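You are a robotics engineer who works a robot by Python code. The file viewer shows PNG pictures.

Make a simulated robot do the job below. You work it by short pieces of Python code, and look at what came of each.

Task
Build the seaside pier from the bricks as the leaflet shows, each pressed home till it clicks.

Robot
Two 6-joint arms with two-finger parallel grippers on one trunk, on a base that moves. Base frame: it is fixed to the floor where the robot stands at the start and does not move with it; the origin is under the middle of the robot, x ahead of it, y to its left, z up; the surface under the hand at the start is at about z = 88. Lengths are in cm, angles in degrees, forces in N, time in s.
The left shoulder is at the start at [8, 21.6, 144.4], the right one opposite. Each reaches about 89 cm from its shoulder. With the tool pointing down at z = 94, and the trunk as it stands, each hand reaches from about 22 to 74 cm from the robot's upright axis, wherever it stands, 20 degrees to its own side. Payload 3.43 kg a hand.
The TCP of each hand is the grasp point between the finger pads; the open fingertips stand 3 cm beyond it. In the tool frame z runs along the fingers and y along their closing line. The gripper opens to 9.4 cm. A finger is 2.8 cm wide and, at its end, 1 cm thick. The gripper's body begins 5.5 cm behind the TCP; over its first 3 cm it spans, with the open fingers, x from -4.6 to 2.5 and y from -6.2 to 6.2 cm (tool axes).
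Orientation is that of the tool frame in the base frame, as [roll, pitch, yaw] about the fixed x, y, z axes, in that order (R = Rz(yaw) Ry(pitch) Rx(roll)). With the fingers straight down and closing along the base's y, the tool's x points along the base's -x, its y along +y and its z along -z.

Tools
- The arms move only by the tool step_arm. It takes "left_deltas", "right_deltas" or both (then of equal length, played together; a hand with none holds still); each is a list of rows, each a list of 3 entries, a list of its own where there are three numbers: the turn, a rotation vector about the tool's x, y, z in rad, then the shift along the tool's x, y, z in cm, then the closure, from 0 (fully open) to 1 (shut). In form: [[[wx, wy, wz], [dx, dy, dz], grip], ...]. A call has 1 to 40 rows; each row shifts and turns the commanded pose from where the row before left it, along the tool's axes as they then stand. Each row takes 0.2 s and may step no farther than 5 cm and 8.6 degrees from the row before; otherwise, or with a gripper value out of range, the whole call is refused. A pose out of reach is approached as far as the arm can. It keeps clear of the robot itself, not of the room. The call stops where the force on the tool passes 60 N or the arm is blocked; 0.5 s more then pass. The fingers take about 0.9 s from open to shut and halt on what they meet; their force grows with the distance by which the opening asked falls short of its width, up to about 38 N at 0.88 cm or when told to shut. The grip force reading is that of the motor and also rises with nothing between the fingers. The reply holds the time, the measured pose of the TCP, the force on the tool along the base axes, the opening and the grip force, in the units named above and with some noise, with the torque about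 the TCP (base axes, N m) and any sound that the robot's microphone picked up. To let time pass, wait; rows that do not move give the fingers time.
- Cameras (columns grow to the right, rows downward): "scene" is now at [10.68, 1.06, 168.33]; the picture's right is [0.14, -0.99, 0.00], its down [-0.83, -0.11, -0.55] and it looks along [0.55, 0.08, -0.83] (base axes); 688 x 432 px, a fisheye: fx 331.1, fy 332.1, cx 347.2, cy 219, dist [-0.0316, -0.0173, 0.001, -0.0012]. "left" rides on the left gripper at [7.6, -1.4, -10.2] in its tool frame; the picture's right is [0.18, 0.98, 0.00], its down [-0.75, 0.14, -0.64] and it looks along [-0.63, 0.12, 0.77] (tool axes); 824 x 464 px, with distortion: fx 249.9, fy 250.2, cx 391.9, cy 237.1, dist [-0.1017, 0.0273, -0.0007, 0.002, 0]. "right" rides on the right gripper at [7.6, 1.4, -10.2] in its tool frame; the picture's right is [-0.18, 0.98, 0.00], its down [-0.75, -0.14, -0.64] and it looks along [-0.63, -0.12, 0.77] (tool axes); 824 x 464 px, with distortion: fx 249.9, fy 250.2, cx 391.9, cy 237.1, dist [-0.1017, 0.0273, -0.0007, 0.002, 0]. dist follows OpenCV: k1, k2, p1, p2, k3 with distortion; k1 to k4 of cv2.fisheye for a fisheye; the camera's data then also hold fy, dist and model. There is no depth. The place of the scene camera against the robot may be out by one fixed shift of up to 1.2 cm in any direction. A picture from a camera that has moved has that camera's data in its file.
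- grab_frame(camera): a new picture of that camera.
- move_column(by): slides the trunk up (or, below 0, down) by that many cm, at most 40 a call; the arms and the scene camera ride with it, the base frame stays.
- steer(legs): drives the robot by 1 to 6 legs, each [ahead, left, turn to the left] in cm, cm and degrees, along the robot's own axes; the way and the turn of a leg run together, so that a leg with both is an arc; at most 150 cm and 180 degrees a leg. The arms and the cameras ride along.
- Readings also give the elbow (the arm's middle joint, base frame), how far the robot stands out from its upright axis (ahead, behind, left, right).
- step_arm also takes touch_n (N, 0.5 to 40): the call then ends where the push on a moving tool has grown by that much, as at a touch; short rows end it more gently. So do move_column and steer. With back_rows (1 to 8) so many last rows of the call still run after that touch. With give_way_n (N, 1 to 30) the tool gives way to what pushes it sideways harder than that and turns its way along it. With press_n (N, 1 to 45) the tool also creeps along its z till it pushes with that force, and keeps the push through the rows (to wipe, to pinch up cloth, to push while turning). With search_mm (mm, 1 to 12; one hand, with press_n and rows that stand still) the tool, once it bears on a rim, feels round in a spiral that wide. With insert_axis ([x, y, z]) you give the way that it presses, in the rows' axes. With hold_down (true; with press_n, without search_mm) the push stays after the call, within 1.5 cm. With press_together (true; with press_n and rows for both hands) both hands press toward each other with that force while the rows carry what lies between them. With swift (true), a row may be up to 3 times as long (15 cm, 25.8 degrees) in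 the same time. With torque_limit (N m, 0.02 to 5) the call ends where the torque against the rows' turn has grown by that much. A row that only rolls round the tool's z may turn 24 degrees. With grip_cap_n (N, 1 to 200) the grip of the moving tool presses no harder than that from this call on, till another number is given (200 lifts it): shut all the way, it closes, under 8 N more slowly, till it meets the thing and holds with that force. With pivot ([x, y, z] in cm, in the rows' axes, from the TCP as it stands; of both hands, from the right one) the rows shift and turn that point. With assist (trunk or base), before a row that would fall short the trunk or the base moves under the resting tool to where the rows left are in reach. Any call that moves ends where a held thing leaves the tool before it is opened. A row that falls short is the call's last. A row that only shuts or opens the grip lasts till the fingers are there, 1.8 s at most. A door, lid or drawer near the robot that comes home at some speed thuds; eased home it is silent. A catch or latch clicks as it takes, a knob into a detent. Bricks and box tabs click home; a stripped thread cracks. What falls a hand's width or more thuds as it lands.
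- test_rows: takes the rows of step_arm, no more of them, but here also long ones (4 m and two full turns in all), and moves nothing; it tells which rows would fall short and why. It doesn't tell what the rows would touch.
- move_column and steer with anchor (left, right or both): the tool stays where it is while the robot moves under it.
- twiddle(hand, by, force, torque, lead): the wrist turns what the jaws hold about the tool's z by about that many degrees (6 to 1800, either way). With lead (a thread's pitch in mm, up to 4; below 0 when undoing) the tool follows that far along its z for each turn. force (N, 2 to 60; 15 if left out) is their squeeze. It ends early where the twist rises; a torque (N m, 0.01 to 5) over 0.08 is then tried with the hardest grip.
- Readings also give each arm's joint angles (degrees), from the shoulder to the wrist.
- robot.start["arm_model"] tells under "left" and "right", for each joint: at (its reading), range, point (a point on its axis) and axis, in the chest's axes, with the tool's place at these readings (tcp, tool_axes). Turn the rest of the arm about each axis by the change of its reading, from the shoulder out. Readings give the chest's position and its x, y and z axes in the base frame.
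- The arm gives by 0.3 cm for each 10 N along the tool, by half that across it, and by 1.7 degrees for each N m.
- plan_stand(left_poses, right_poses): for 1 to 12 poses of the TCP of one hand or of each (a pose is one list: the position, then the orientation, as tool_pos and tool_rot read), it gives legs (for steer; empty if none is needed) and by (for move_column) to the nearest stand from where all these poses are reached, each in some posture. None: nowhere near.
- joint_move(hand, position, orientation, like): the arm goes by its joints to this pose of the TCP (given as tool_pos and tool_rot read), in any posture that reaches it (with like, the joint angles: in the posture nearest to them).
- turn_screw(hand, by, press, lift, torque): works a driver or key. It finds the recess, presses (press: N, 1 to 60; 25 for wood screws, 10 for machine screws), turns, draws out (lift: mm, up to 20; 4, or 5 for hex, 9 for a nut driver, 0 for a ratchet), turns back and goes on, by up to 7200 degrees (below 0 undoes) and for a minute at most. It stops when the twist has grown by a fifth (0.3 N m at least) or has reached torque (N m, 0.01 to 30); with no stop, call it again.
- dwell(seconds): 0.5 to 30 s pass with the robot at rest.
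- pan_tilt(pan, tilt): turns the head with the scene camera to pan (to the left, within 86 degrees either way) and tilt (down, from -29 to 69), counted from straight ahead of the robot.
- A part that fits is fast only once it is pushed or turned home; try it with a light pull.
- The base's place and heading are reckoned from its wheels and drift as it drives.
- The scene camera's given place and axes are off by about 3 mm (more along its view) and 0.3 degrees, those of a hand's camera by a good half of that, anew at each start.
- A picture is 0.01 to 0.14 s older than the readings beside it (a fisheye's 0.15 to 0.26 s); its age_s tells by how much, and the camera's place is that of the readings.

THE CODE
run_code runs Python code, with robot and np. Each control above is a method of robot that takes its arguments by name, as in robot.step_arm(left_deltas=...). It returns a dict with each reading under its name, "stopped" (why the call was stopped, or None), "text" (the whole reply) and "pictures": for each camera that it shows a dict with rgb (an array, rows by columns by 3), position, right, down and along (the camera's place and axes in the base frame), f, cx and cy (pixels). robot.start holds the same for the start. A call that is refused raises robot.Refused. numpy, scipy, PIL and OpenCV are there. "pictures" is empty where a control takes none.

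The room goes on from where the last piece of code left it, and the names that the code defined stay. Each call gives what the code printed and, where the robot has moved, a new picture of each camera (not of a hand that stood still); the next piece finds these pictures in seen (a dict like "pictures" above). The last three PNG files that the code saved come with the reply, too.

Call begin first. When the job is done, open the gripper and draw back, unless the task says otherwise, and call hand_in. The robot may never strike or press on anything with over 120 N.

Request:
begin()

```text
The code runs in /workdir/runs/start0.
time: 0.0
left_tool_pos: [49.17, 37.28, 100.05]
left_tool_rot: [179.9, 0.1, 180.0]
left_wrist_force: [-0.4, 0.5, 0.4]
left_torque: [-0.01, -0.02, -0.01]
left_width: 9.4
left_grip_force: 0.0
left_joint angles: [20.8, 16.1, 0.0, 98.7, 0.0, -114.8, -20.8]
left_elbow: [20.58, 26.44, 110.57]
right_tool_pos: [56.84, -12.8, 99.9]
right_tool_rot: [180.0, 0.0, 180.0]
right_wrist_force: [-0.4, 0.6, 0.0]
right_torque: [0.0, 0.04, -0.02]
right_width: 9.42
right_grip_force: 0.0
right_joint angles: [-10.1, 24.9, 0.0, 85.3, 0.0, -110.2, 10.1]
right_elbow: [26.55, -18.11, 113.16]
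trunk travel left (down, up): [-77.5, 6.5]
robot x, y, heading: [-0.33, 0.06, -0.2]
stands out: [61.5, 33.2, 43.4, 30.4]
chest position: [0.12, -0.02, 144.3]
chest axes: [[1.0, 0.0, -0.0002], [0.0, 1.0, -0.0001], [0.0002, 0.0001, 1.0]]
head pan, tilt: [7.9, 56.5]
at 0 s; pictures: scene, right, left
```

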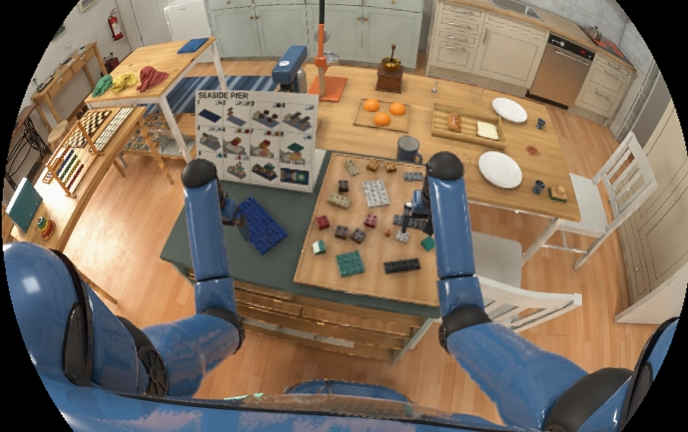

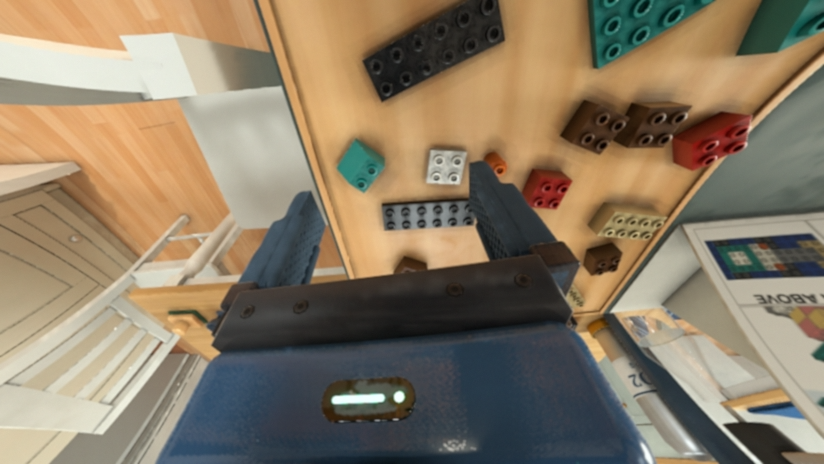

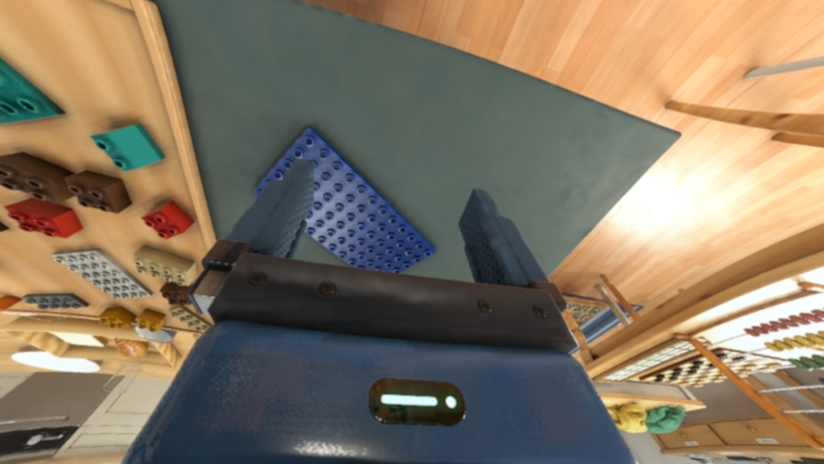

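```python
import cv2, os, json
from PIL import Image
print(robot.start.keys())
for k,v in robot.start.items():
    if k not in ('pictures','text'): print(k, v)
for c,p in robot.start['pictures'].items():
    print(c, {k:(v if k!='rgb' else v.shape) for k,v in p.items()})
im=robot.start['pictures']['scene']['rgb']
Image.fromarray(im[80:200,185:330]).resize((145*8,120*8),Image.LANCZOS).save('leaf.png')
Image.fromarray(im[140:320,220:450]).resize((230*5,180*5),Image.LANCZOS).save('tray.png')
```

```text
dict_keys(['stopped', 'text', 'time', 'left_tool_pos', 'left_tool_rot', 'left_wrist_force', 'left_torque', 'left_width', 'left_grip_force', 'left_joint angles', 'left_elbow', 'right_tool_pos', 'right_tool_rot', 'right_wrist_force', 'right_torque', 'right_width', 'right_grip_force', 'right_joint angles', 'right_elbow', 'trunk travel left (down, up)', 'robot x, y, heading', 'stands out', 'chest position', 'chest axes', 'head pan, tilt', 'pictures', 'arm_model'])
stopped None
time 0.0
left_tool_pos [49.17, 37.28, 100.05]
left_tool_rot [179.9, 0.1, 180.0]
left_wrist_force [-0.4, 0.5, 0.4]
left_torque [-0.01, -0.02, -0.01]
left_width 9.4
left_grip_force 0.0
left_joint angles [20.8, 16.1, 0.0, 98.7, 0.0, -114.8, -20.8]
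left_elbow [20.58, 26.44, 110.57]
right_tool_pos [56.84, -12.8, 99.9]
right_tool_rot [180.0, 0.0, 180.0]
right_wrist_force [-0.4, 0.6, 0.0]
right_torque [0.0, 0.04, -0.02]
right_width 9.42
right_grip_force 0.0
right_joint angles [-10.1, 24.9, 0.0, 85.3, 0.0, -110.2, 10.1]
right_elbow [26.55, -18.11, 113.16]
trunk travel left (down, up) [-77.5, 6.5]
robot x, y, heading [-0.33, 0.06, -0.2]
stands out [61.5, 33.2, 43.4, 30.4]
chest position [0.12, -0.02, 144.3]
chest axes [[1.0, 0.0, -0.0002], [0.0, 1.0, -0.0001], [0.0002, 0.0001, 1.0]]
head pan, tilt [7.9, 56.5]
arm_model {'left': {'at': [20.78, 16.06, 0.0, 98.71, 0.0, -114.76, -20.78], 'range': [[-107.0, 107.0], [-66.0, 124.0], [0.0, 0.0], [2.0, 147.0], [-164.0, 164.0], [-115.0, 115.0], [-172.0, 172.0]], 'point': [[7.96, 21.56, 10.21], [7.96, 21.56, 0.02], [10.78, 22.62, -10.42], [20.67, 26.38, -33.78], [30.75, 30.2, -32.88], [49.08, 37.15, -23.83], [49.08, 37.16, -30.83]], 'axis': [[-0.0002, -0.0001, 1.0], [0.3548, -0.935, 0.0], [0.0, 0.0, 0.0], [0.3548, -0.935, 0.0], [-0.8489, -0.3221, -0.4192], [0.3548, -0.935, 0.0], [-0.0003, -0.0001, 1.0]], 'slides': [False, False, False, False, False, False, False], 'tcp': [49.09, 37.16, -44.33], 'tool_axes': [[-1.0, -0.0001, -0.0003], [-0.0001, 1.0, 0.0001], [0.0003, 0.0001, -1.0]]}, 'right': {'at': [-10.11, 24.86, 0.0, 85.3, 0.0, -110.16, 10.11], 'range': [[-107.0, 107.0], [-66.0, 124.0], [0.0, 0.0], [2.0, 147.0], [-164.0, 164.0], [-115.0, 115.0], [-172.0, 172.0]], 'point': [[7.96, -21.57, 10.21], [7.96, -21.57, 0.02], [12.47, -20.77, -9.84], [26.28, -18.31, -31.3], [36.92, -16.41, -31.27], [56.88, -12.85, -23.83], [56.88, -12.85, -30.83]], 'axis': [[0.0002, 0.0001, -1.0], [0.1755, -0.9845, 0.0], [0.0, 0.0, 0.0], [0.1755, -0.9845, 0.0], [0.9241, 0.1648, 0.3448], [0.1755, -0.9845,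 0.0], [0.0002, 0.0, -1.0]], 'slides': [False, False, False, False, False, False, False], 'tcp': [56.88, -12.85, -44.33], 'tool_axes': [[-1.0, 0.0, -0.0002], [0.0, 1.0, 0.0], [0.0002, 0.0, -1.0]]}}
scene {'position': array([ 10.68,   1.06, 168.33]), 'right': array([ 0.1371, -0.9906,  0.    ]), 'down': array([-0.8263, -0.1143, -0.5515]), 'along': array([ 0.5463,  0.0756, -0.8342]), 'f': 331.1, 'cx': 347.2, 'cy': 219.0, 'fy': 332.1, 'dist': array([-0.0316, -0.0173,  0.001 , -0.0012]), 'model': 'fisheye', 'age_s': 0.161, 'rgb': (432, 688, 3)}
right {'position': array([ 49.32, -11.34, 110.12]), 'right': array([ 0.1841,  0.9829, -0.0023]), 'down': array([ 0.7543, -0.1398,  0.6415]), 'along': array([ 0.6302, -0.1198, -0.7671]), 'f': 249.9, 'cx': 391.9, 'cy': 237.1, 'fy': 250.2, 'dist': array([-0.1017,  0.0273, -0.0007,  0.002 ,  0.    ]), 'model': 'radial', 'age_s': 0.078, 'rgb': (464, 824, 3)}
left {'position': array([ 41.46,  35.9 , 110.25]), 'right': array([-1.848e-01,  9.828e-01,  4.000e-04]), 'down': array([0.7534, 0.1414, 0.6422]), 'along': array([ 0.6311,  0.1189, -0.7665]), 'f': 249.9, 'cx': 391.9, 'cy': 237.1, 'fy': 250.2, 'dist': array([-0.1017,  0.0273, -0.0007,  0.002 ,  0.    ]), 'model': 'radial', 'age_s': 0.088, 'rgb': (464, 824, 3)}
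at 0 s; pictures: leaf.png, tray.png
```

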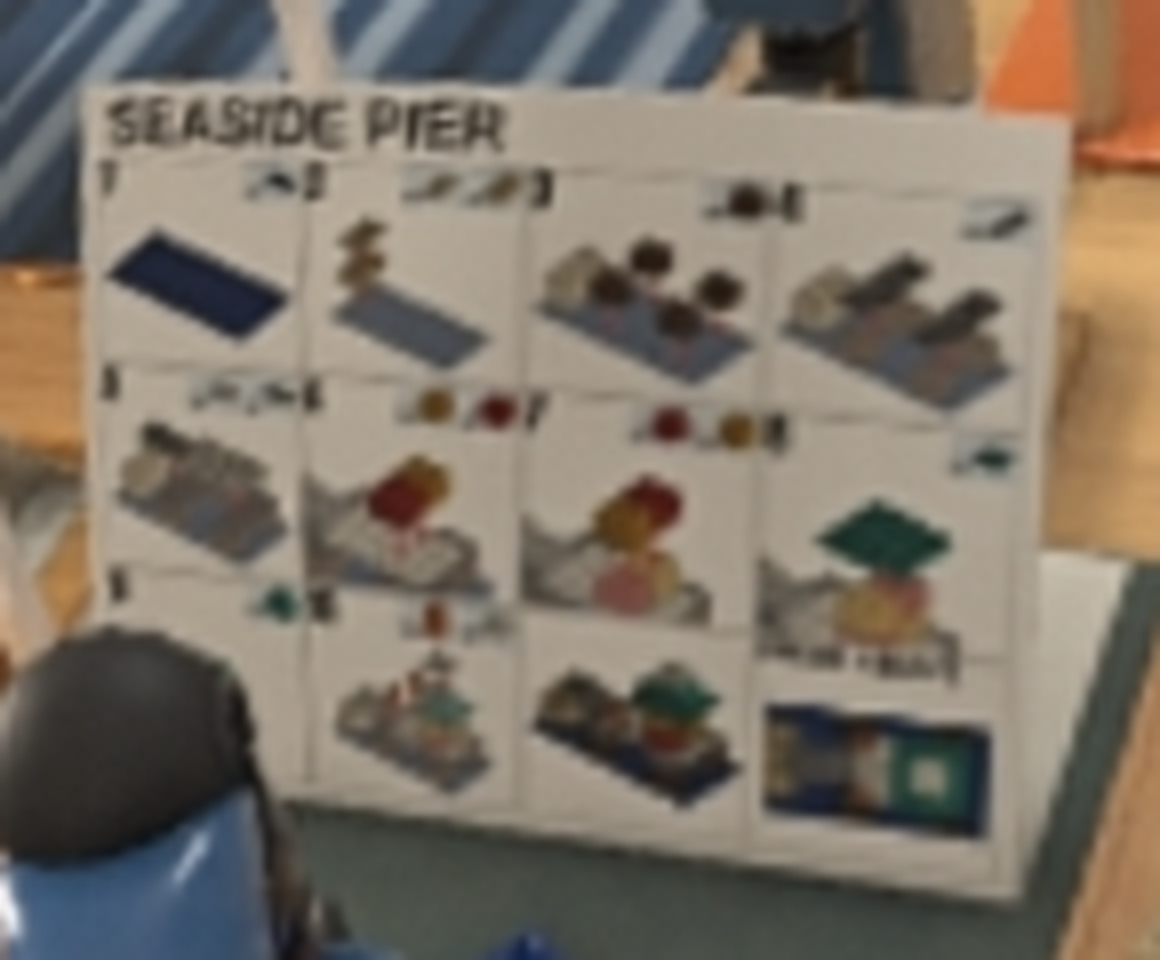

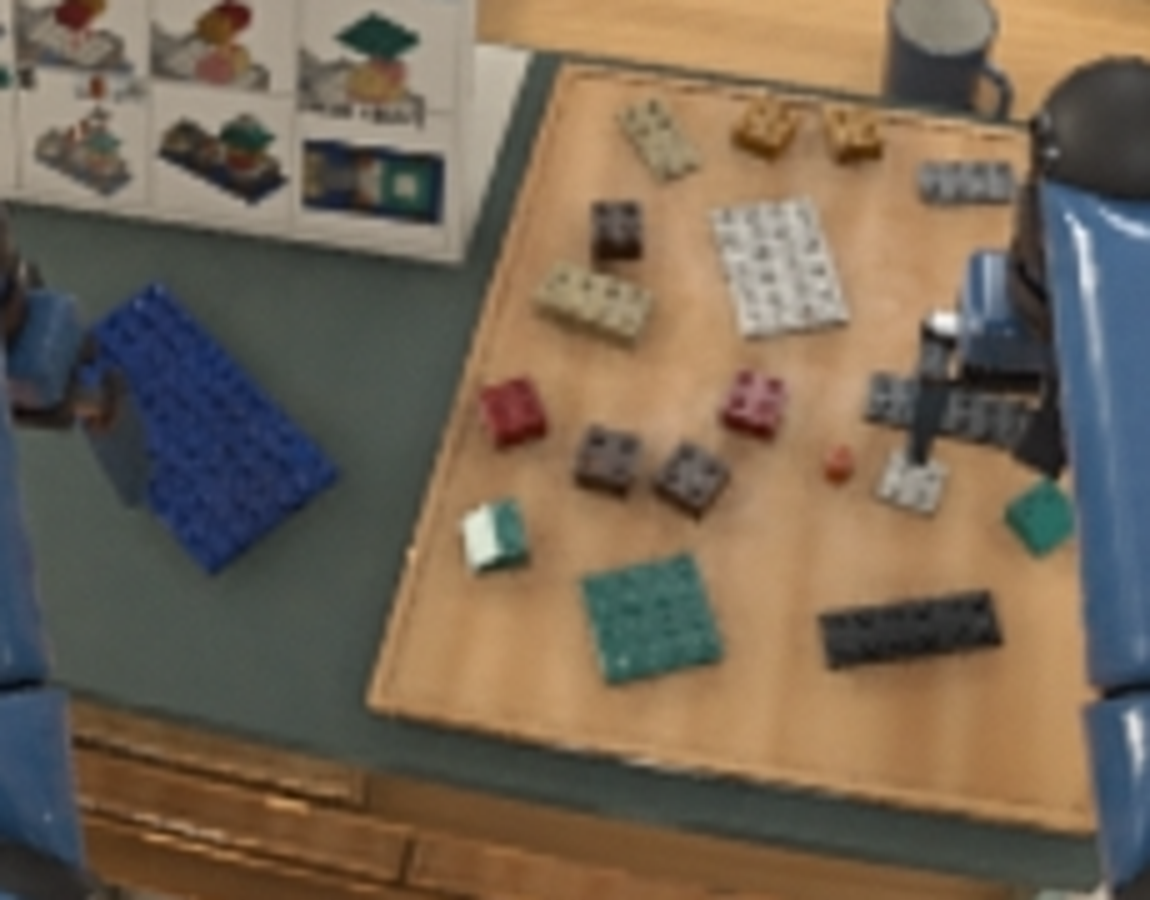

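```python
from scipy.spatial.transform import Rotation as Rot
import time, pickle
np.set_printoptions(precision=2, suppress=True, linewidth=160)
ST=dict(robot.start)
def upd(r):
    global ST
    for k,v in r.items():
        if k!='pictures': ST[k]=v
    return r
def Rof(rot): return Rot.from_euler('xyz',rot,degrees=True).as_matrix()
def eul(R): return Rot.from_matrix(R).as_euler('xyz',degrees=True)
def Kof(p): return np.array([[p['f'],0,p['cx']],[0,p['fy'],p['cy']],[0,0,1.]])
def camR(p):
    M=np.stack([p['right'],p['down'],p['along']],1)
    u,s,vt=np.linalg.svd(M); return u@vt
def ray(p,uv):
    uv=np.array(uv,float).reshape(-1,1,2)
    if p['model']=='fisheye':
        n=cv2.fisheye.undistortPoints(uv,Kof(p),np.array(p['dist'],float).reshape(4,1)).reshape(-1,2)
    else:
        n=cv2.undistortPointsIter(uv,Kof(p),np.array(p['dist'],float),None,None,(3,100,1e-9)).reshape(-1,2)
    d=np.c_[n,np.ones(len(n))]@camR(p).T
    return d/np.linalg.norm(d,axis=1,keepdims=True)
def onz(p,uv,z):
    d=ray(p,uv); o=np.array(p['position'])
    return o+d*((z-o[2])/d[:,2])[:,None]
def proj(p,P):
    P=np.array(P,float).reshape(-1,3)
    c=(P-np.array(p['position']))@camR(p)
    x=c[:,0]/c[:,2]; y=c[:,1]/c[:,2]
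    if p['model']=='fisheye':
        r=np.hypot(c[:,0],c[:,1]); th=np.arctan2(r,c[:,2]); k=p['dist']
        td=th*(1+k[0]*th**2+k[1]*th**4+k[2]*th**6+k[3]*th**8)
        xd=c[:,0]/np.maximum(r,1e-9)*td; yd=c[:,1]/np.maximum(r,1e-9)*td
    else:
        k1,k2,p1,p2,k3=p['dist']; r2=x*x+y*y; g=1+k1*r2+k2*r2**2+k3*r2**3
        xd=x*g+2*p1*x*y+p2*(r2+2*x*x); yd=y*g+p1*(r2+2*y*y)+2*p2*x*y
        bad=c[:,2]<=0.01; xd[bad]=1e4; yd[bad]=1e4
    return np.c_[xd*p['f']+p['cx'],yd*p['fy']+p['cy']]
def tri(ps,uvs):
    A=np.zeros((3,3));b=np.zeros(3)
    for p,uv in zip(ps,uvs):
        d=ray(p,uv)[0]; M=np.eye(3)-np.outer(d,d); A+=M; b+=M@np.array(p['position'])
    return np.linalg.solve(A,b)
def rectify(p,O,U,V,w,h,s):
    # plane image: origin O (top-left), U right, V down, size w,h cm, s px/cm
    xs,ys=np.meshgrid((np.arange(int(w*s))+.5)/s,(np.arange(int(h*s))+.5)/s)
    P=np.array(O)+xs[...,None]*np.array(U)+ys[...,None]*np.array(V)
    uv=proj(p,P.reshape(-1,3)).reshape(xs.shape+(2,)).astype(np.float32)
    return cv2.remap(p['rgb'],uv[...,0],uv[...,1],cv2.INTER_CUBIC)
def save(im,name): Image.fromarray(np.ascontiguousarray(im)).save(name)
def topview(p,x0,x1,y0,y1,z,s=20,name='top.png',grid=5):
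    im=rectify(p,[x1,y1,z],[0,-1,0],[-1,0,0],y1-y0,x1-x0,s).copy()
    if grid:
        for x in np.arange(np.ceil(x0/grid)*grid,x1,grid):
            r=int((x1-x)*s); cv2.line(im,(0,r),(12,r),(255,255,0),1); cv2.putText(im,'%g'%x,(14,r+4),0,.4,(255,255,0),1)
            for y in np.arange(np.ceil(y0/grid)*grid,y1,grid):
                cv2.drawMarker(im,(int((y1-y)*s),r),(255,255,0),cv2.MARKER_CROSS,5,1)
        for y in np.arange(np.ceil(y0/grid)*grid,y1,grid):
            c=int((y1-y)*s); cv2.putText(im,'%g'%y,(c-8,12),0,.4,(255,255,0),1)
    if name: save(im,name)
    return im
sc=robot.start['pictures']['scene']
print(onz(sc,[(312,192),(225,180),(327,150)],88))
topview(sc,25,85,-35,55,88,14)
L=robot.start['pictures']['left']; Rr=robot.start['pictures']['right']
print(onz(L,[(310,127),(436,250),(255,192)],88.5))
print(onz(sc,[(251,197),(287,234),(262,254)],88.5))
```

```text
[[71.69 20.5  88.  ]
 [73.16 51.12 88.  ]
 [90.44 19.11 88.  ]]
[[48.69 30.18 88.5 ]
 [60.37 44.8  88.5 ]
 [56.07 24.47 88.5 ]]
[[66.99 39.25 88.5 ]
 [55.57 24.54 88.5 ]
 [48.21 30.13 88.5 ]]
at 0 s; pictures: top.png
```

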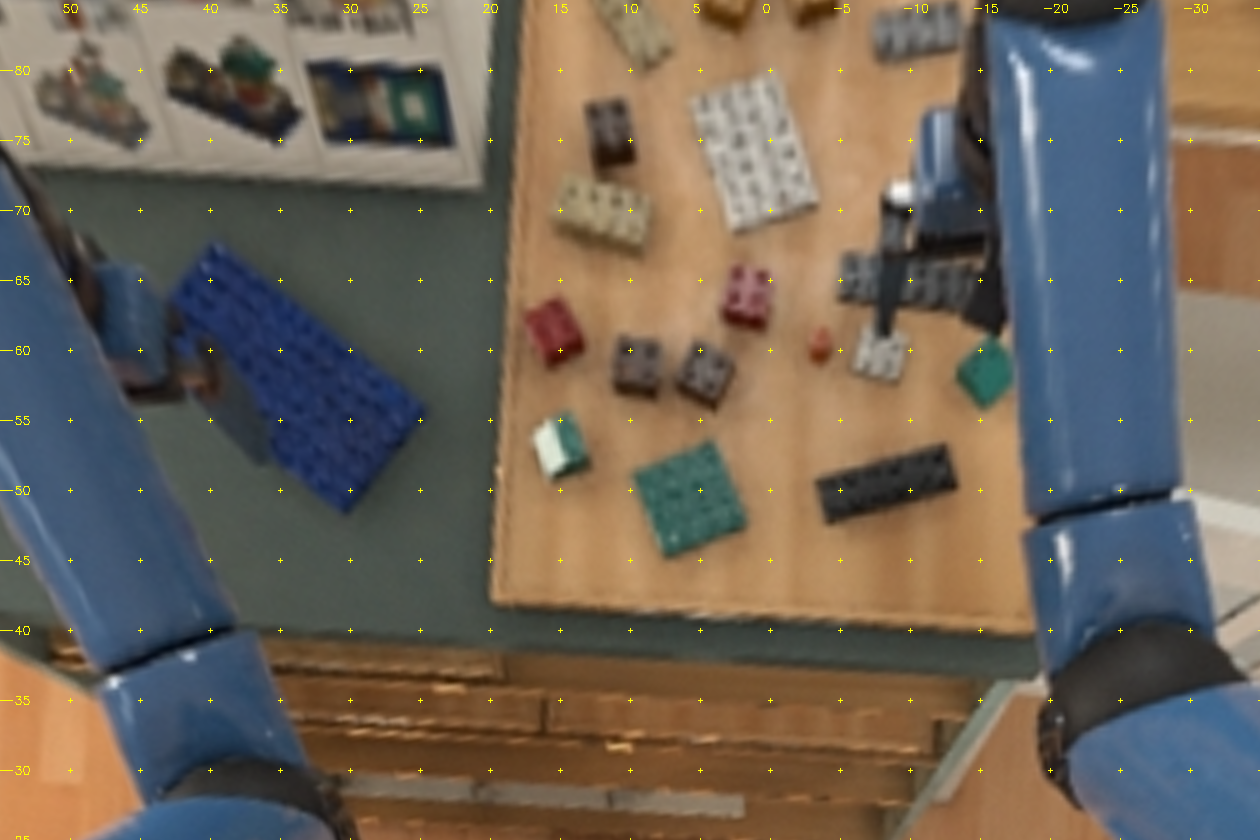

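```python
from scipy.spatial.transform import Slerp
GR={'left':0.0,'right':0.0}
def pose(h): return np.array(ST[h+'_tool_pos'],float), Rof(ST[h+'_tool_rot'])
def mkrows(p0,R0,p1,R1,g,step=4.0,astep=7.5,n=None):
    p0=np.array(p0,float);p1=np.array(p1,float)
    rv=Rot.from_matrix(R0.T@R1).as_rotvec()
    if n is None: n=int(max(1,np.ceil(np.linalg.norm(p1-p0)/step),np.ceil(np.degrees(np.linalg.norm(rv))/astep)))
    rows=[];R=R0.copy();dR=Rot.from_rotvec(rv/n).as_matrix()
    for i in range(n):
        rows.append([list(map(float,rv/n)),list(map(float,R.T@((p1-p0)/n))),float(g)]); R=R@dR
    return rows
def still(g,n=1): return [[[0,0,0],[0,0,0],float(g)] for _ in range(n)]
def brief(h,r=None):
    print(h,'t',ST['time'],'pos',ST[h+'_tool_pos'],'rot',ST[h+'_tool_rot'],'F',ST[h+'_wrist_force'],'T',ST[h+'_torque'],'w',ST[h+'_width'],'gf',ST[h+'_grip_force'],'| stop:',ST['stopped'])
    if r is not None:
        known=('time','left_','right_','trunk travel','robot x','stands out','chest ','head pan')
        for l in r['text'].split('\n'):
            if not l.startswith(known) and l.strip(): print('   >>',l)
def step(h,rows,quiet=False,**kw):
    r=upd(robot.step_arm(**{h+'_deltas':rows},**kw)); GR[h]=rows[-1][2]
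    if not quiet: brief(h,r)
    return r
def goto(h,p=None,R=None,g=None,step_=4.0,astep=7.5,settle=1,quiet=False,**kw):
    p0,R0=pose(h)
    p=p0 if p is None else p; R=R0 if R is None else R; g=GR[h] if g is None else g
    rows=mkrows(p0,R0,p,R,g,step_,astep)+still(g,settle)
    while rows:
        r=step(h,rows[:40],quiet=quiet,**kw); rows=rows[40:]
        if r['stopped']: 
            if quiet: brief(h,r)
            break
    return r
def test(h,p,R):
    p0,R0=pose(h); r=robot.test_rows(**{h+'_deltas':mkrows(p0,R0,p,R,GR[h])[:40]}); print(r['text']); return r
def Rz(a): return Rot.from_euler('z',a,degrees=True).as_matrix()
def Ry(a): return Rot.from_euler('y',a,degrees=True).as_matrix()
def Rx(a): return Rot.from_euler('x',a,degrees=True).as_matrix()
R0=Rof([180,0,180])
def down(yaw=0,tilt=0): return Rz(yaw)@Ry(-tilt)@R0
def grab(c):
    r=robot.grab_frame(camera=c); return r['pictures'][c]
print(down(0,50))
test('left',[55,40,115],down(0,55))
```

```text
[[-0.64 -0.    0.77]
 [ 0.    1.    0.  ]
 [-0.77  0.   -0.64]]
every row is in reach
at 0 s; pictures: scene
```

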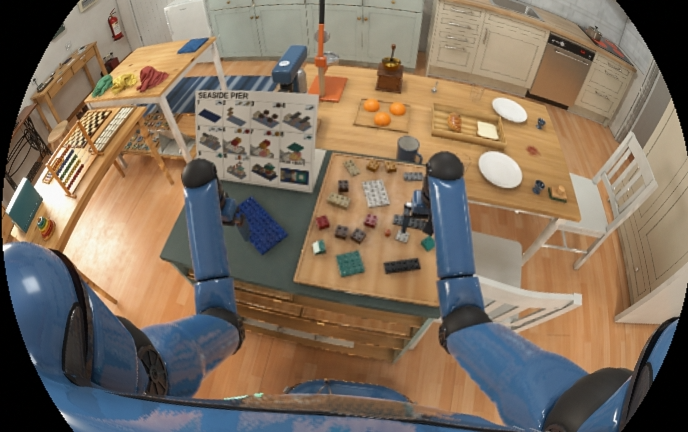

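```python
goto('left',[50,39,108],down(0,10))
r=goto('left',[60,40,115],down(0,55),settle=2)
print(r['text'])
p=grab('left'); LP=[p]
save(cv2.resize(p['rgb'][::-1,::-1],None,fx=2,fy=2,interpolation=cv2.INTER_CUBIC),'a.png')
```

```text
left t 0.8 pos [49.38, 37.51, 100.97] rot [179.9, 1.5, 179.9] F [0.0, -0.5, 1.0] T [0.0, -0.03, 0.03] w 9.4 gf 0.1 | stop: None
   >> left hand out of reach, approached as far as the arm can: row 1 (row 1: joint 5 at its end (1 is at the shoulder); short by 1.6 cm and 2.0 degrees)
   >> left joints allow a turn about the tool's z of: [150.0, -190.0]
left t 3.0 pos [59.79, 40.0, 115.04] rot [180.0, 55.2, -179.9] F [0.0, -0.2, -0.7] T [0.02, -0.02, 0.02] w 9.4 gf 0.1 | stop: None
   >> left joints allow a turn about the tool's z of: [150.0, -190.0]
time: 3.0
left_tool_pos: [59.79, 40.0, 115.04]
left_tool_rot: [180.0, 55.2, -179.9]
left_wrist_force: [0.0, -0.2, -0.7]
left_mean force: [0.44, 0.16, -0.08]
left_torque: [0.02, -0.02, 0.02]
left_width: 9.4
left_grip_force: 0.1
left_joint angles: [27.8, 13.9, 0.0, 114.4, 23.2, -77.5, -22.1]
left_elbow: [19.13, 27.0, 110.0]
right_tool_pos: [56.86, -12.8, 99.87]
right_tool_rot: [180.0, 0.0, 180.0]
right_wrist_force: [0.0, 0.1, -0.4]
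right_mean force: [-0.07, 0.01, -0.1]
right_torque: [0.01, 0.03, 0.02]
right_width: 9.42
right_grip_force: 0.1
right_joint angles: [-10.1, 24.9, 0.0, 85.2, 0.0, -110.1, 10.1]
right_elbow: [26.55, -18.11, 113.16]
left joints allow a turn about the tool's z of: [150.0, -190.0]
trunk travel left (down, up): [-77.5, 6.5]
robot x, y, heading: [-0.33, 0.06, -0.2]
stands out: [63.1, 33.2, 46.2, 30.4]
chest position: [0.1, -0.03, 144.3]
chest axes: [[1.0, 0.0, -0.0002], [0.0, 1.0, 0.0], [0.0002, 0.0, 1.0]]
head pan, tilt: [7.9, 56.5]
at 3 s; pictures: scene, left, a.png
```

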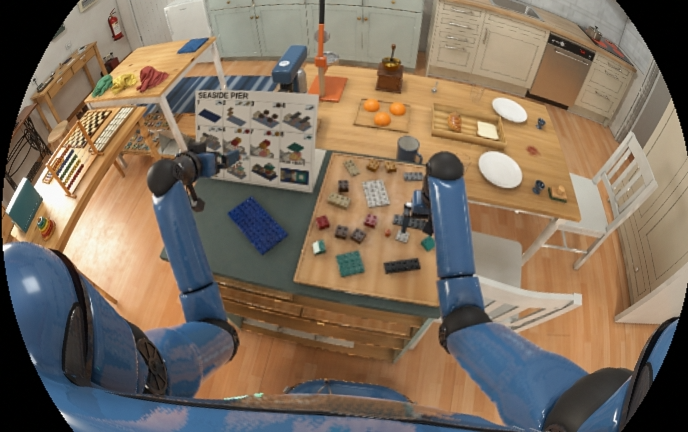

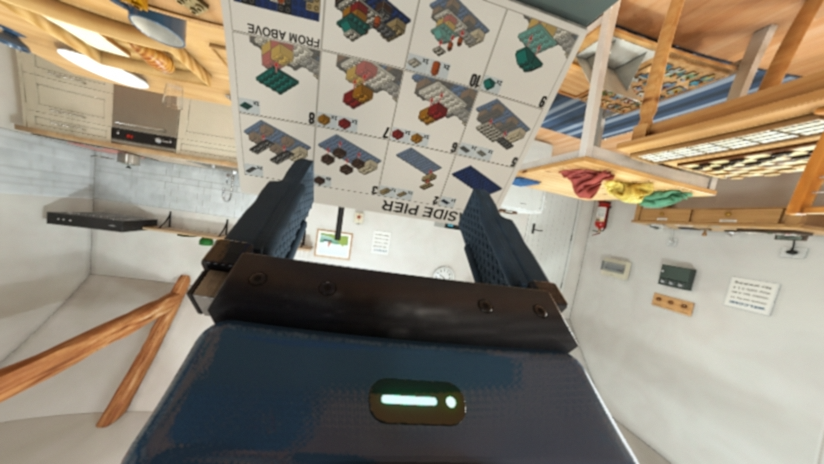

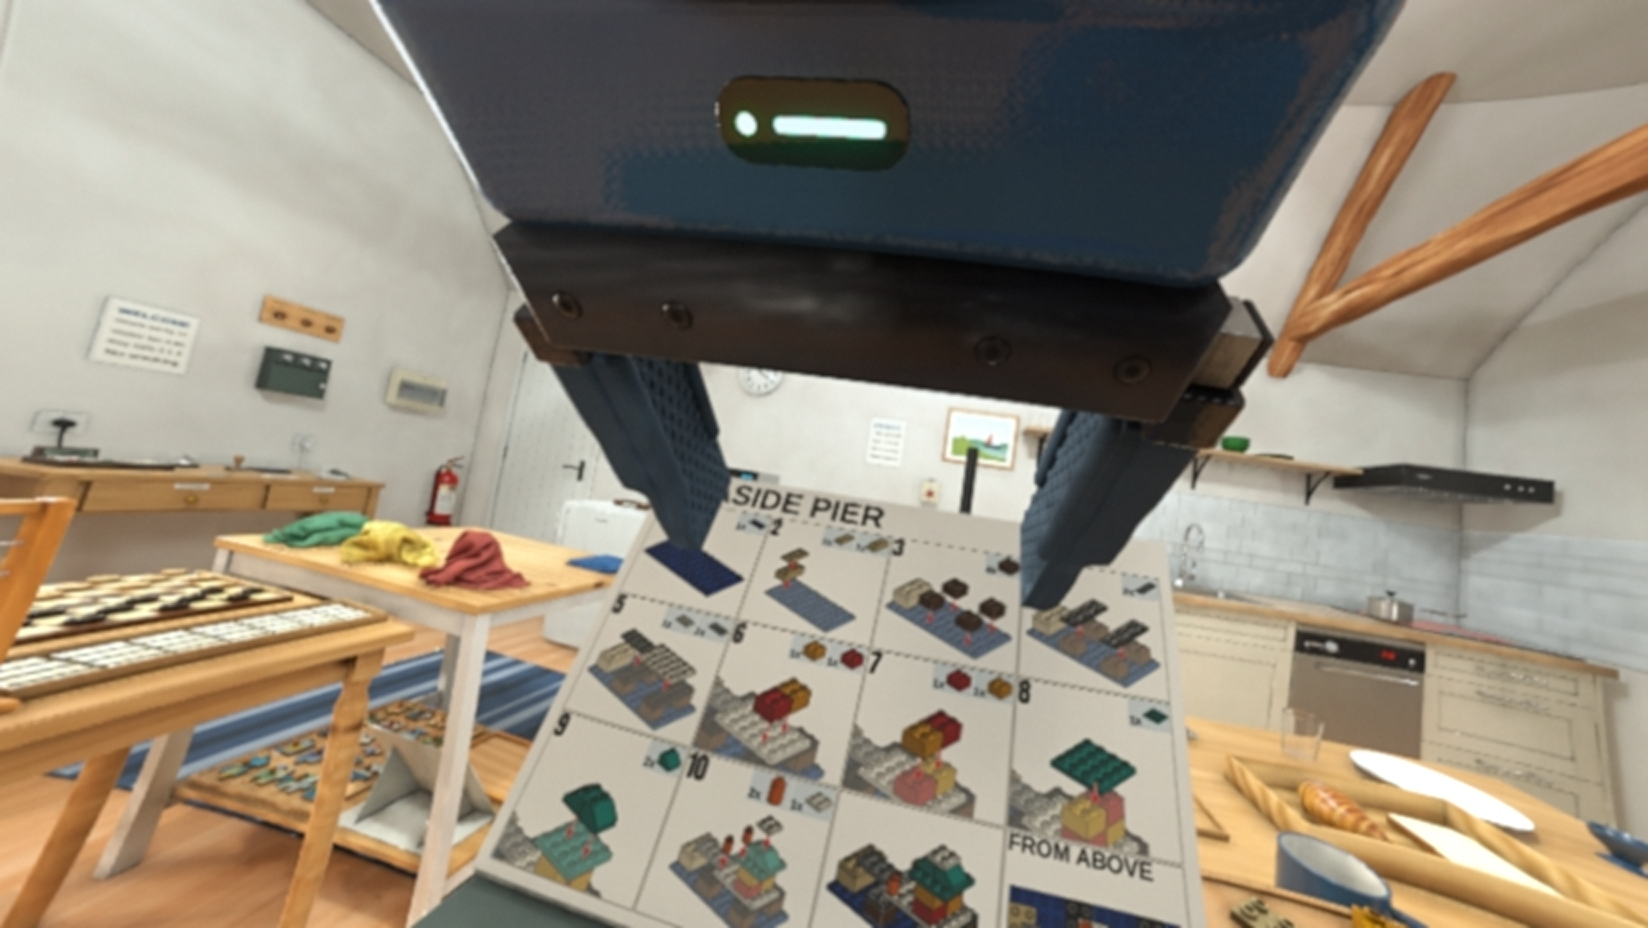

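```python
sc=grab('scene')
save(cv2.resize(sc['rgb'][80:200,175:330],None,fx=8,fy=8,interpolation=cv2.INTER_CUBIC),'a.png')
TR=tri([sc,LP[0]],[(318.5,94.5),(240,192)]); print(TR)
print(onz(LP[0],[(585.5,27.5)],88), onz(sc,[(312,192)],88))
```

```text
[ 85.93  19.5  114.49]
[[74.87 61.78 88.  ]] [[71.69 20.5  88.  ]]
at 3 s; pictures: a.png
```

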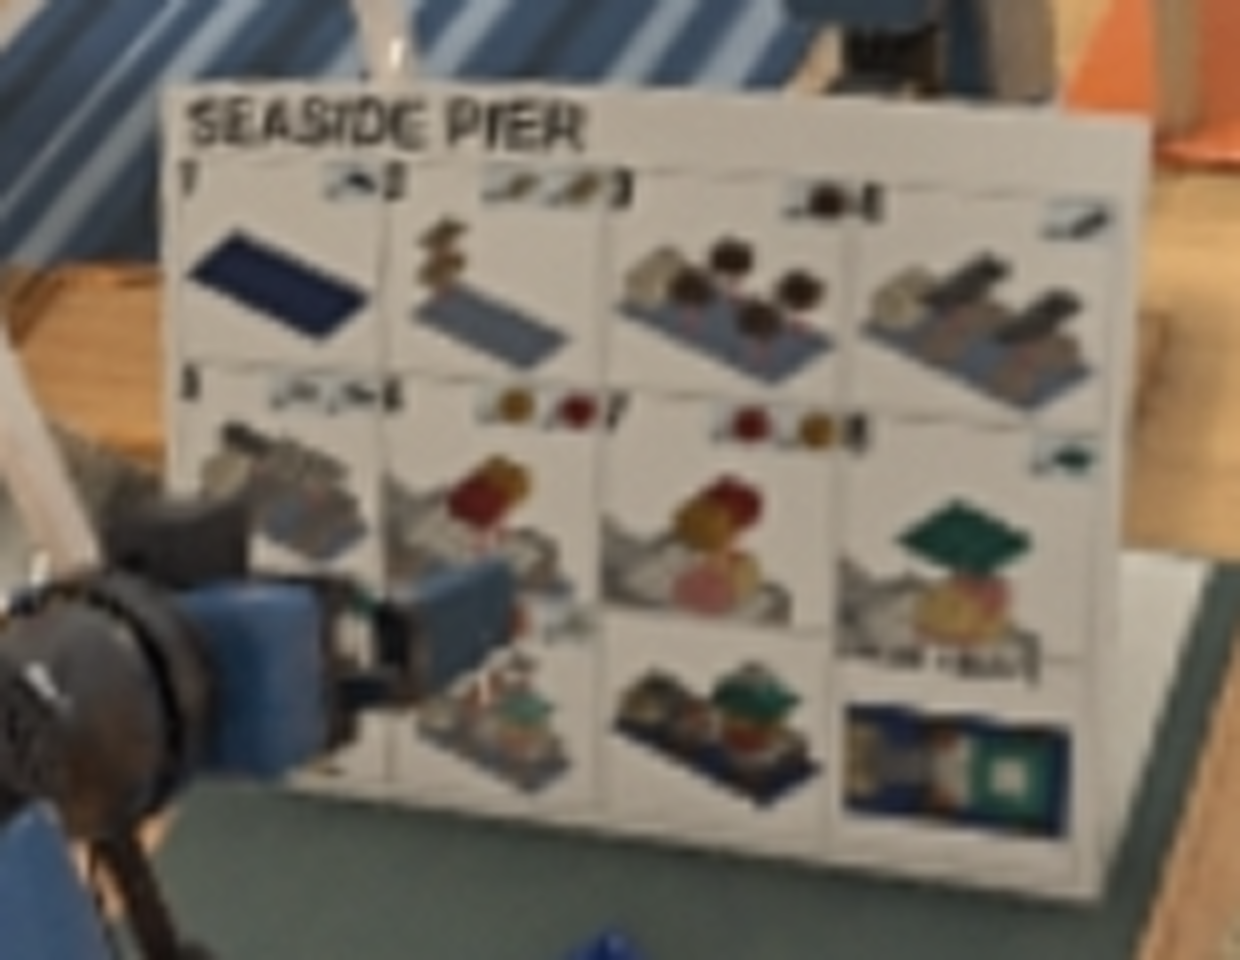

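```python
BR=np.array([71.69,20.5,88]);BL=np.array([74.87,61.78,88]);
LU=(BR-BL)/np.linalg.norm(BR-BL); LV=(BR-TR); LV-=LU*(LV@LU); print(np.linalg.norm(LV)); LV/=np.linalg.norm(LV)
LN=np.cross(LV,LU); print(LU,LV,LN)
LO=BL-LV*29.7
def leafpose(u,v,gap=3.0):
    z=-LN; x=LV; y=np.cross(z,x)
    R=np.stack([x,y,z],1)
    return LO+LU*u+LV*(v-4)+LN*(3+gap),R
for u in (6,36):
    for v in (7.5,16,24.5):
        p,R=leafpose(u,v); print(u,v,p,eul(R)); test('left',p,R)
save(rectify(LP[0],LO-LU-LV,LU,LV,44,32,30),'a.png')
```

```text
30.093660470048924
[-0.08 -1.    0.  ] [-0.47  0.04 -0.88] [-0.88  0.07  0.47]
6 7.5 [ 81.53  55.25 113.91] [180.    61.69 175.59]
left hand would fall short: row 7 (row 7: the arm is stretched; short by 0.5 cm and 0.0 degrees; the last pose is in reach with the trunk moved by -5.0 cm; with assist the robot looks for a place from which the rows are in reach)
6 16 [ 77.51  55.56 106.43] [180.    61.69 175.59]
every row is in reach
6 24.5 [73.49 55.87 98.95] [180.    61.69 175.59]
left hand would fall short: row 7 (row 7: the arm is stretched; short by 0.9 cm and 0.0 degrees; the last pose is in reach with the trunk moved by -15.0 cm; with assist the robot looks for a place from which the rows are in reach)
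36 7.5 [ 79.23  25.34 113.91] [180.    61.69 175.59]
every row is in reach
36 16 [ 75.21  25.65 106.43] [180.    61.69 175.59]
every row is in reach
36 24.5 [71.19 25.96 98.95] [180.    61.69 175.59]
every row is in reach
at 3 s; pictures: scene, a.png
```

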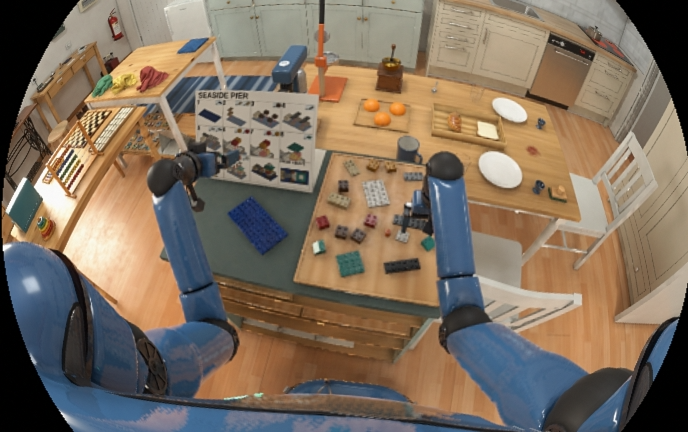

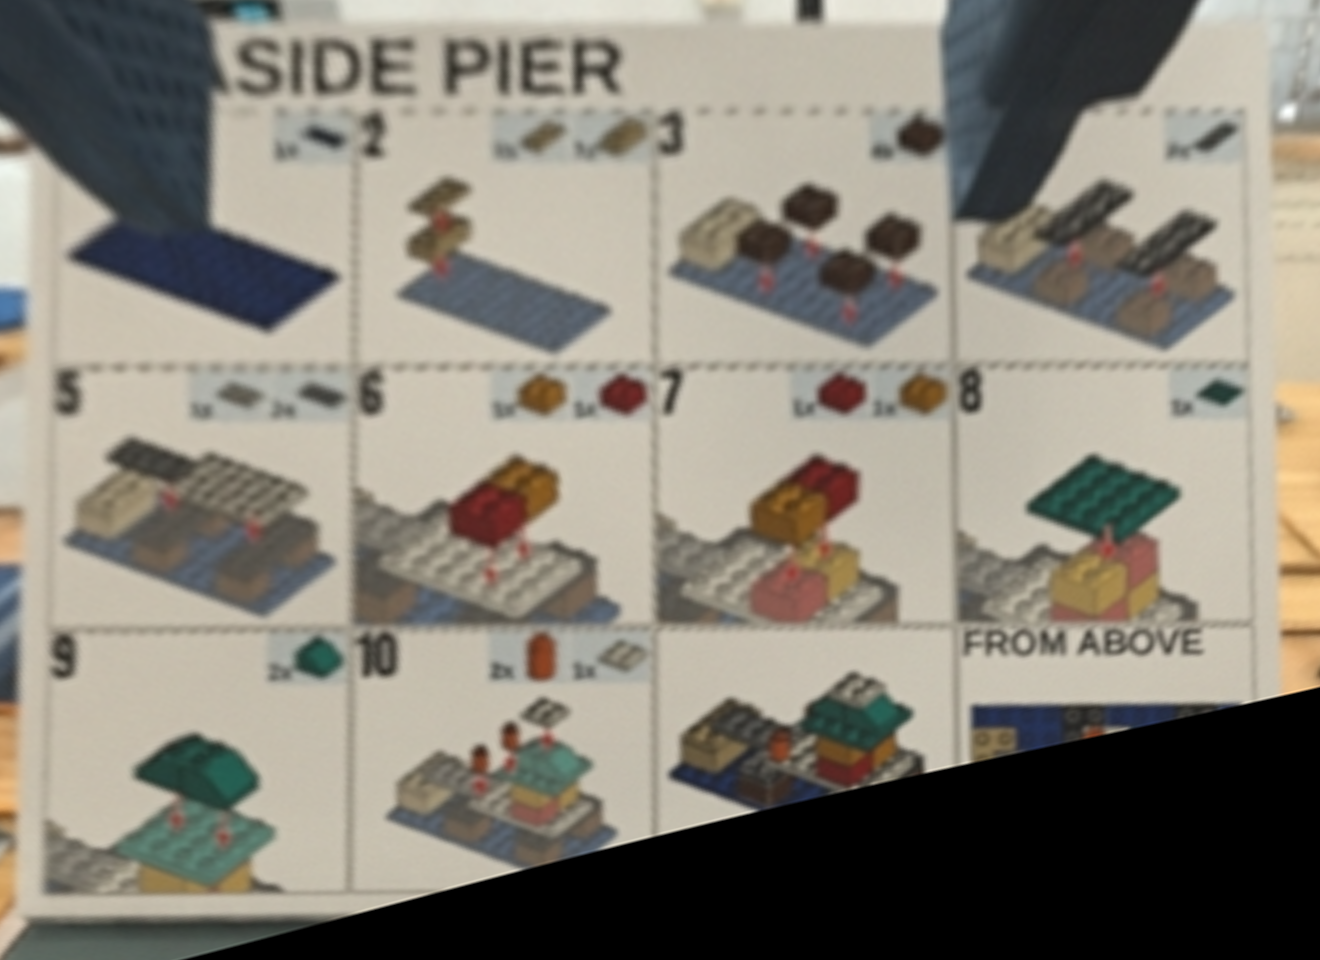

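```python
def short(r): return 'out of reach' in r['text'] or 'fall short' in r['text']
PAN={}
def panel(i,j,du=0,gap=3.0,dv=0):
    u=6+10*j; v=7.3+8.6*i
    p,R=leafpose(u+du,v+dv,gap)
    r=goto('left',p,R,settle=3,quiet=True)
    if short(r): brief('left',r)
    ps=[grab('left') for _ in range(3)]
    q=dict(ps[0]); q['rgb']=np.mean([x['rgb'] for x in ps],0).astype(np.uint8)
    PAN[(i,j)]=q
    return showpanel(i,j)
def showpanel(i,j,s=90):
    u=6+10*j; v=7.3+8.6*i
    return rectify(PAN[(i,j)],LO+LU*(u-5.8)+LV*(v-5),LU,LV,11.6,10,s)
for j in (1,2,3):
    save(panel(0,j),'p0%d.png'%j)
brief('left')
```

```text
left t 7.8 pos [79.6, 25.19, 113.98] rot [-179.8, 61.8, 175.9] F [0.7, -1.2, 0.1] T [0.01, 0.01, -0.05] w 9.4 gf 0.1 | stop: None
at 8 s; pictures: scene, left, p01.png, p02.png, p03.png
```

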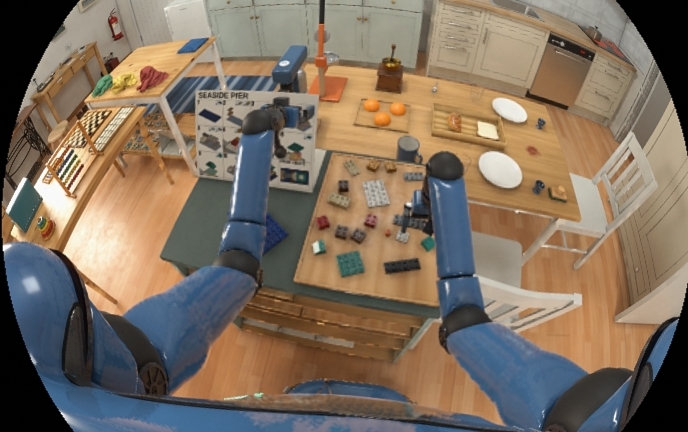

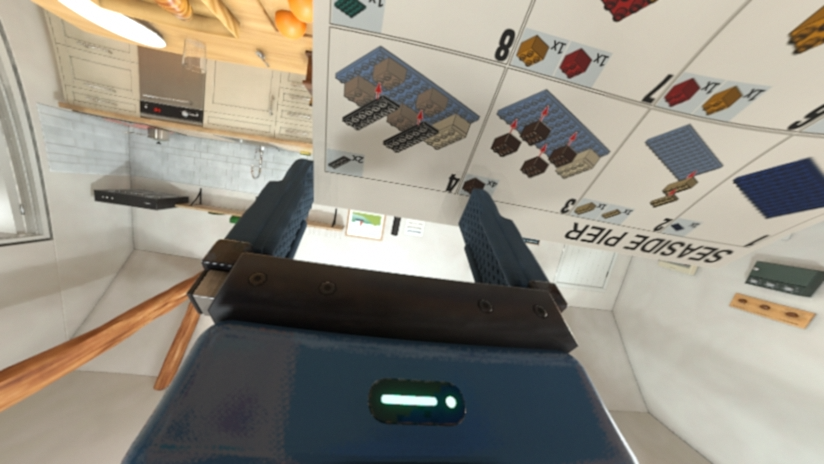

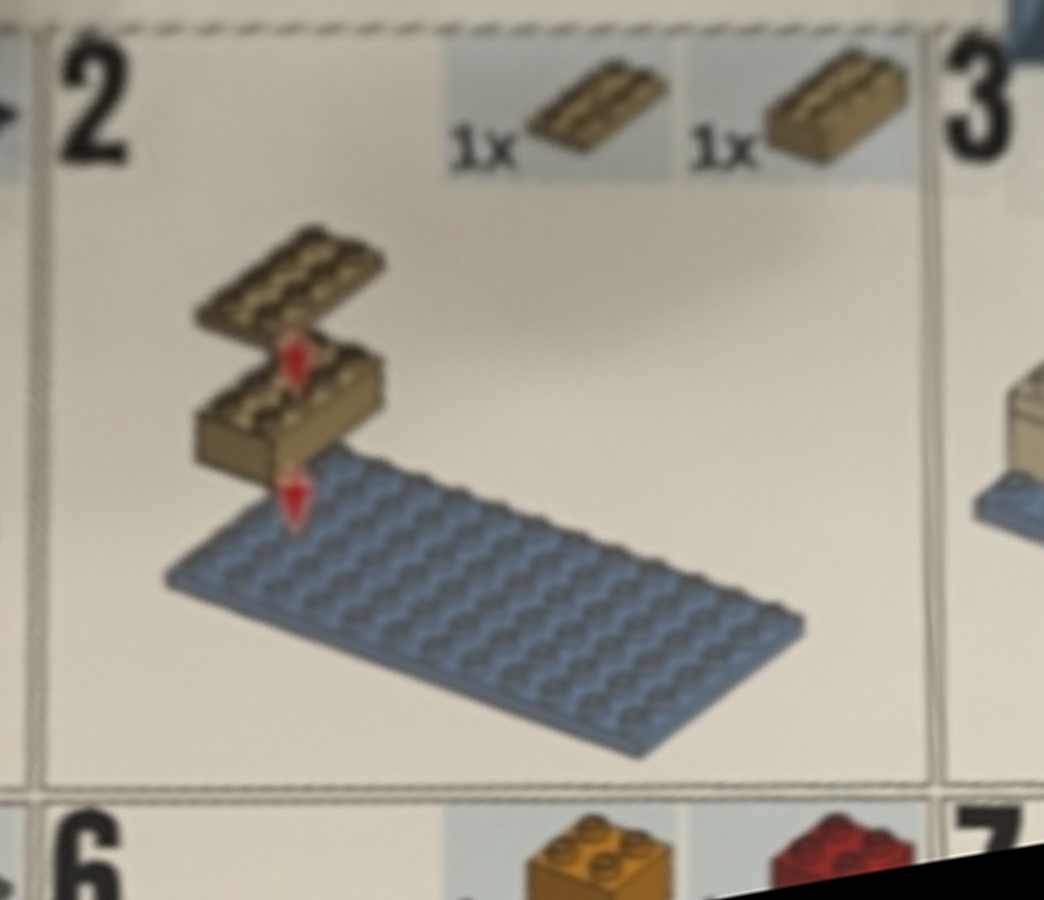

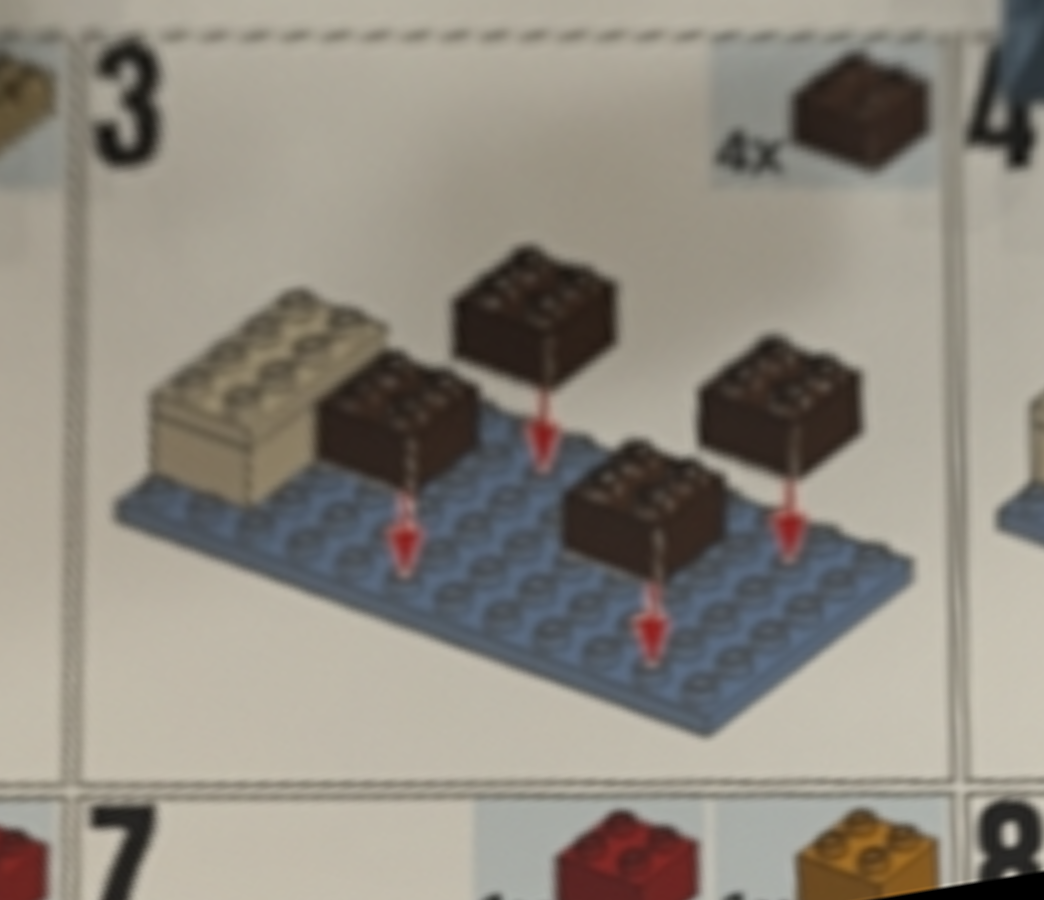

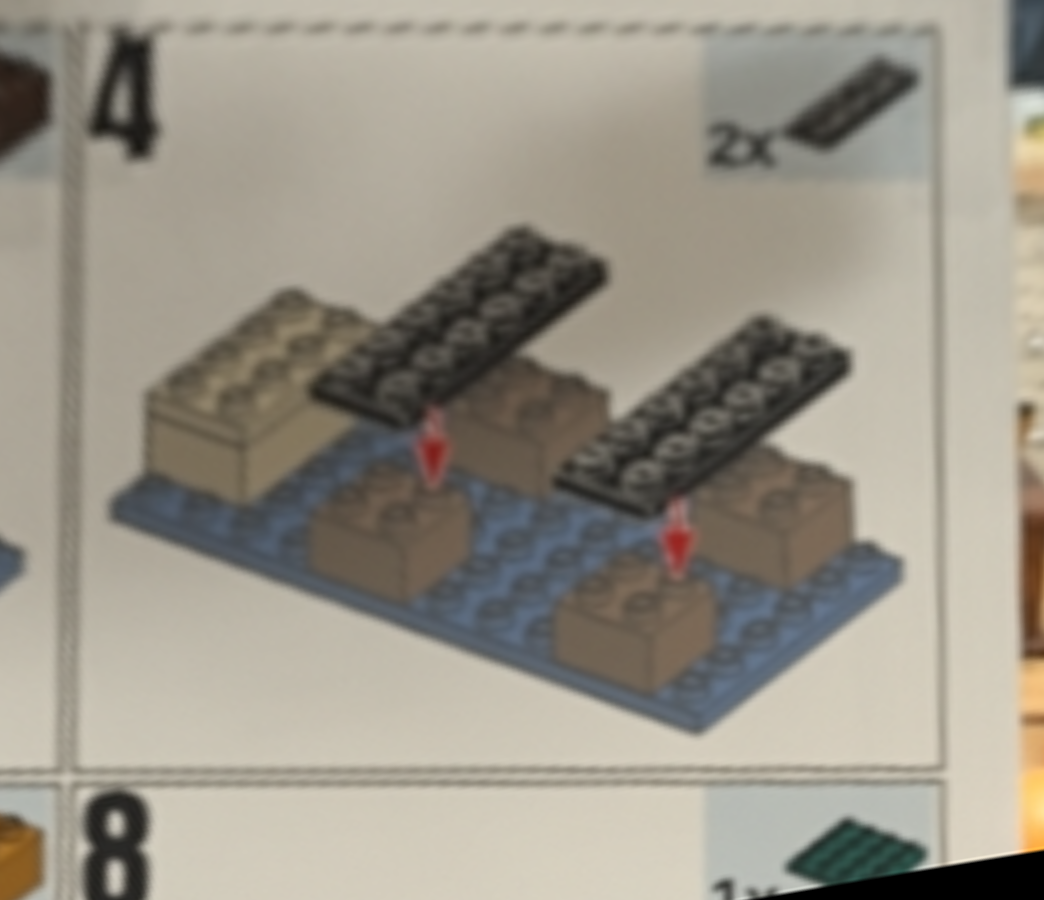

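```python
for j in (3,2,1):
    save(panel(1,j,dv=-1.2),'p1%d.png'%j)
brief('left')
```

```text
left t 11.6 pos [77.33, 45.47, 107.58] rot [-179.8, 61.7, 175.8] F [-0.3, 0.3, 0.8] T [0.01, -0.02, -0.02] w 9.4 gf 0.1 | stop: None
at 12 s; pictures: scene, left, p13.png, p12.png, p11.png
```

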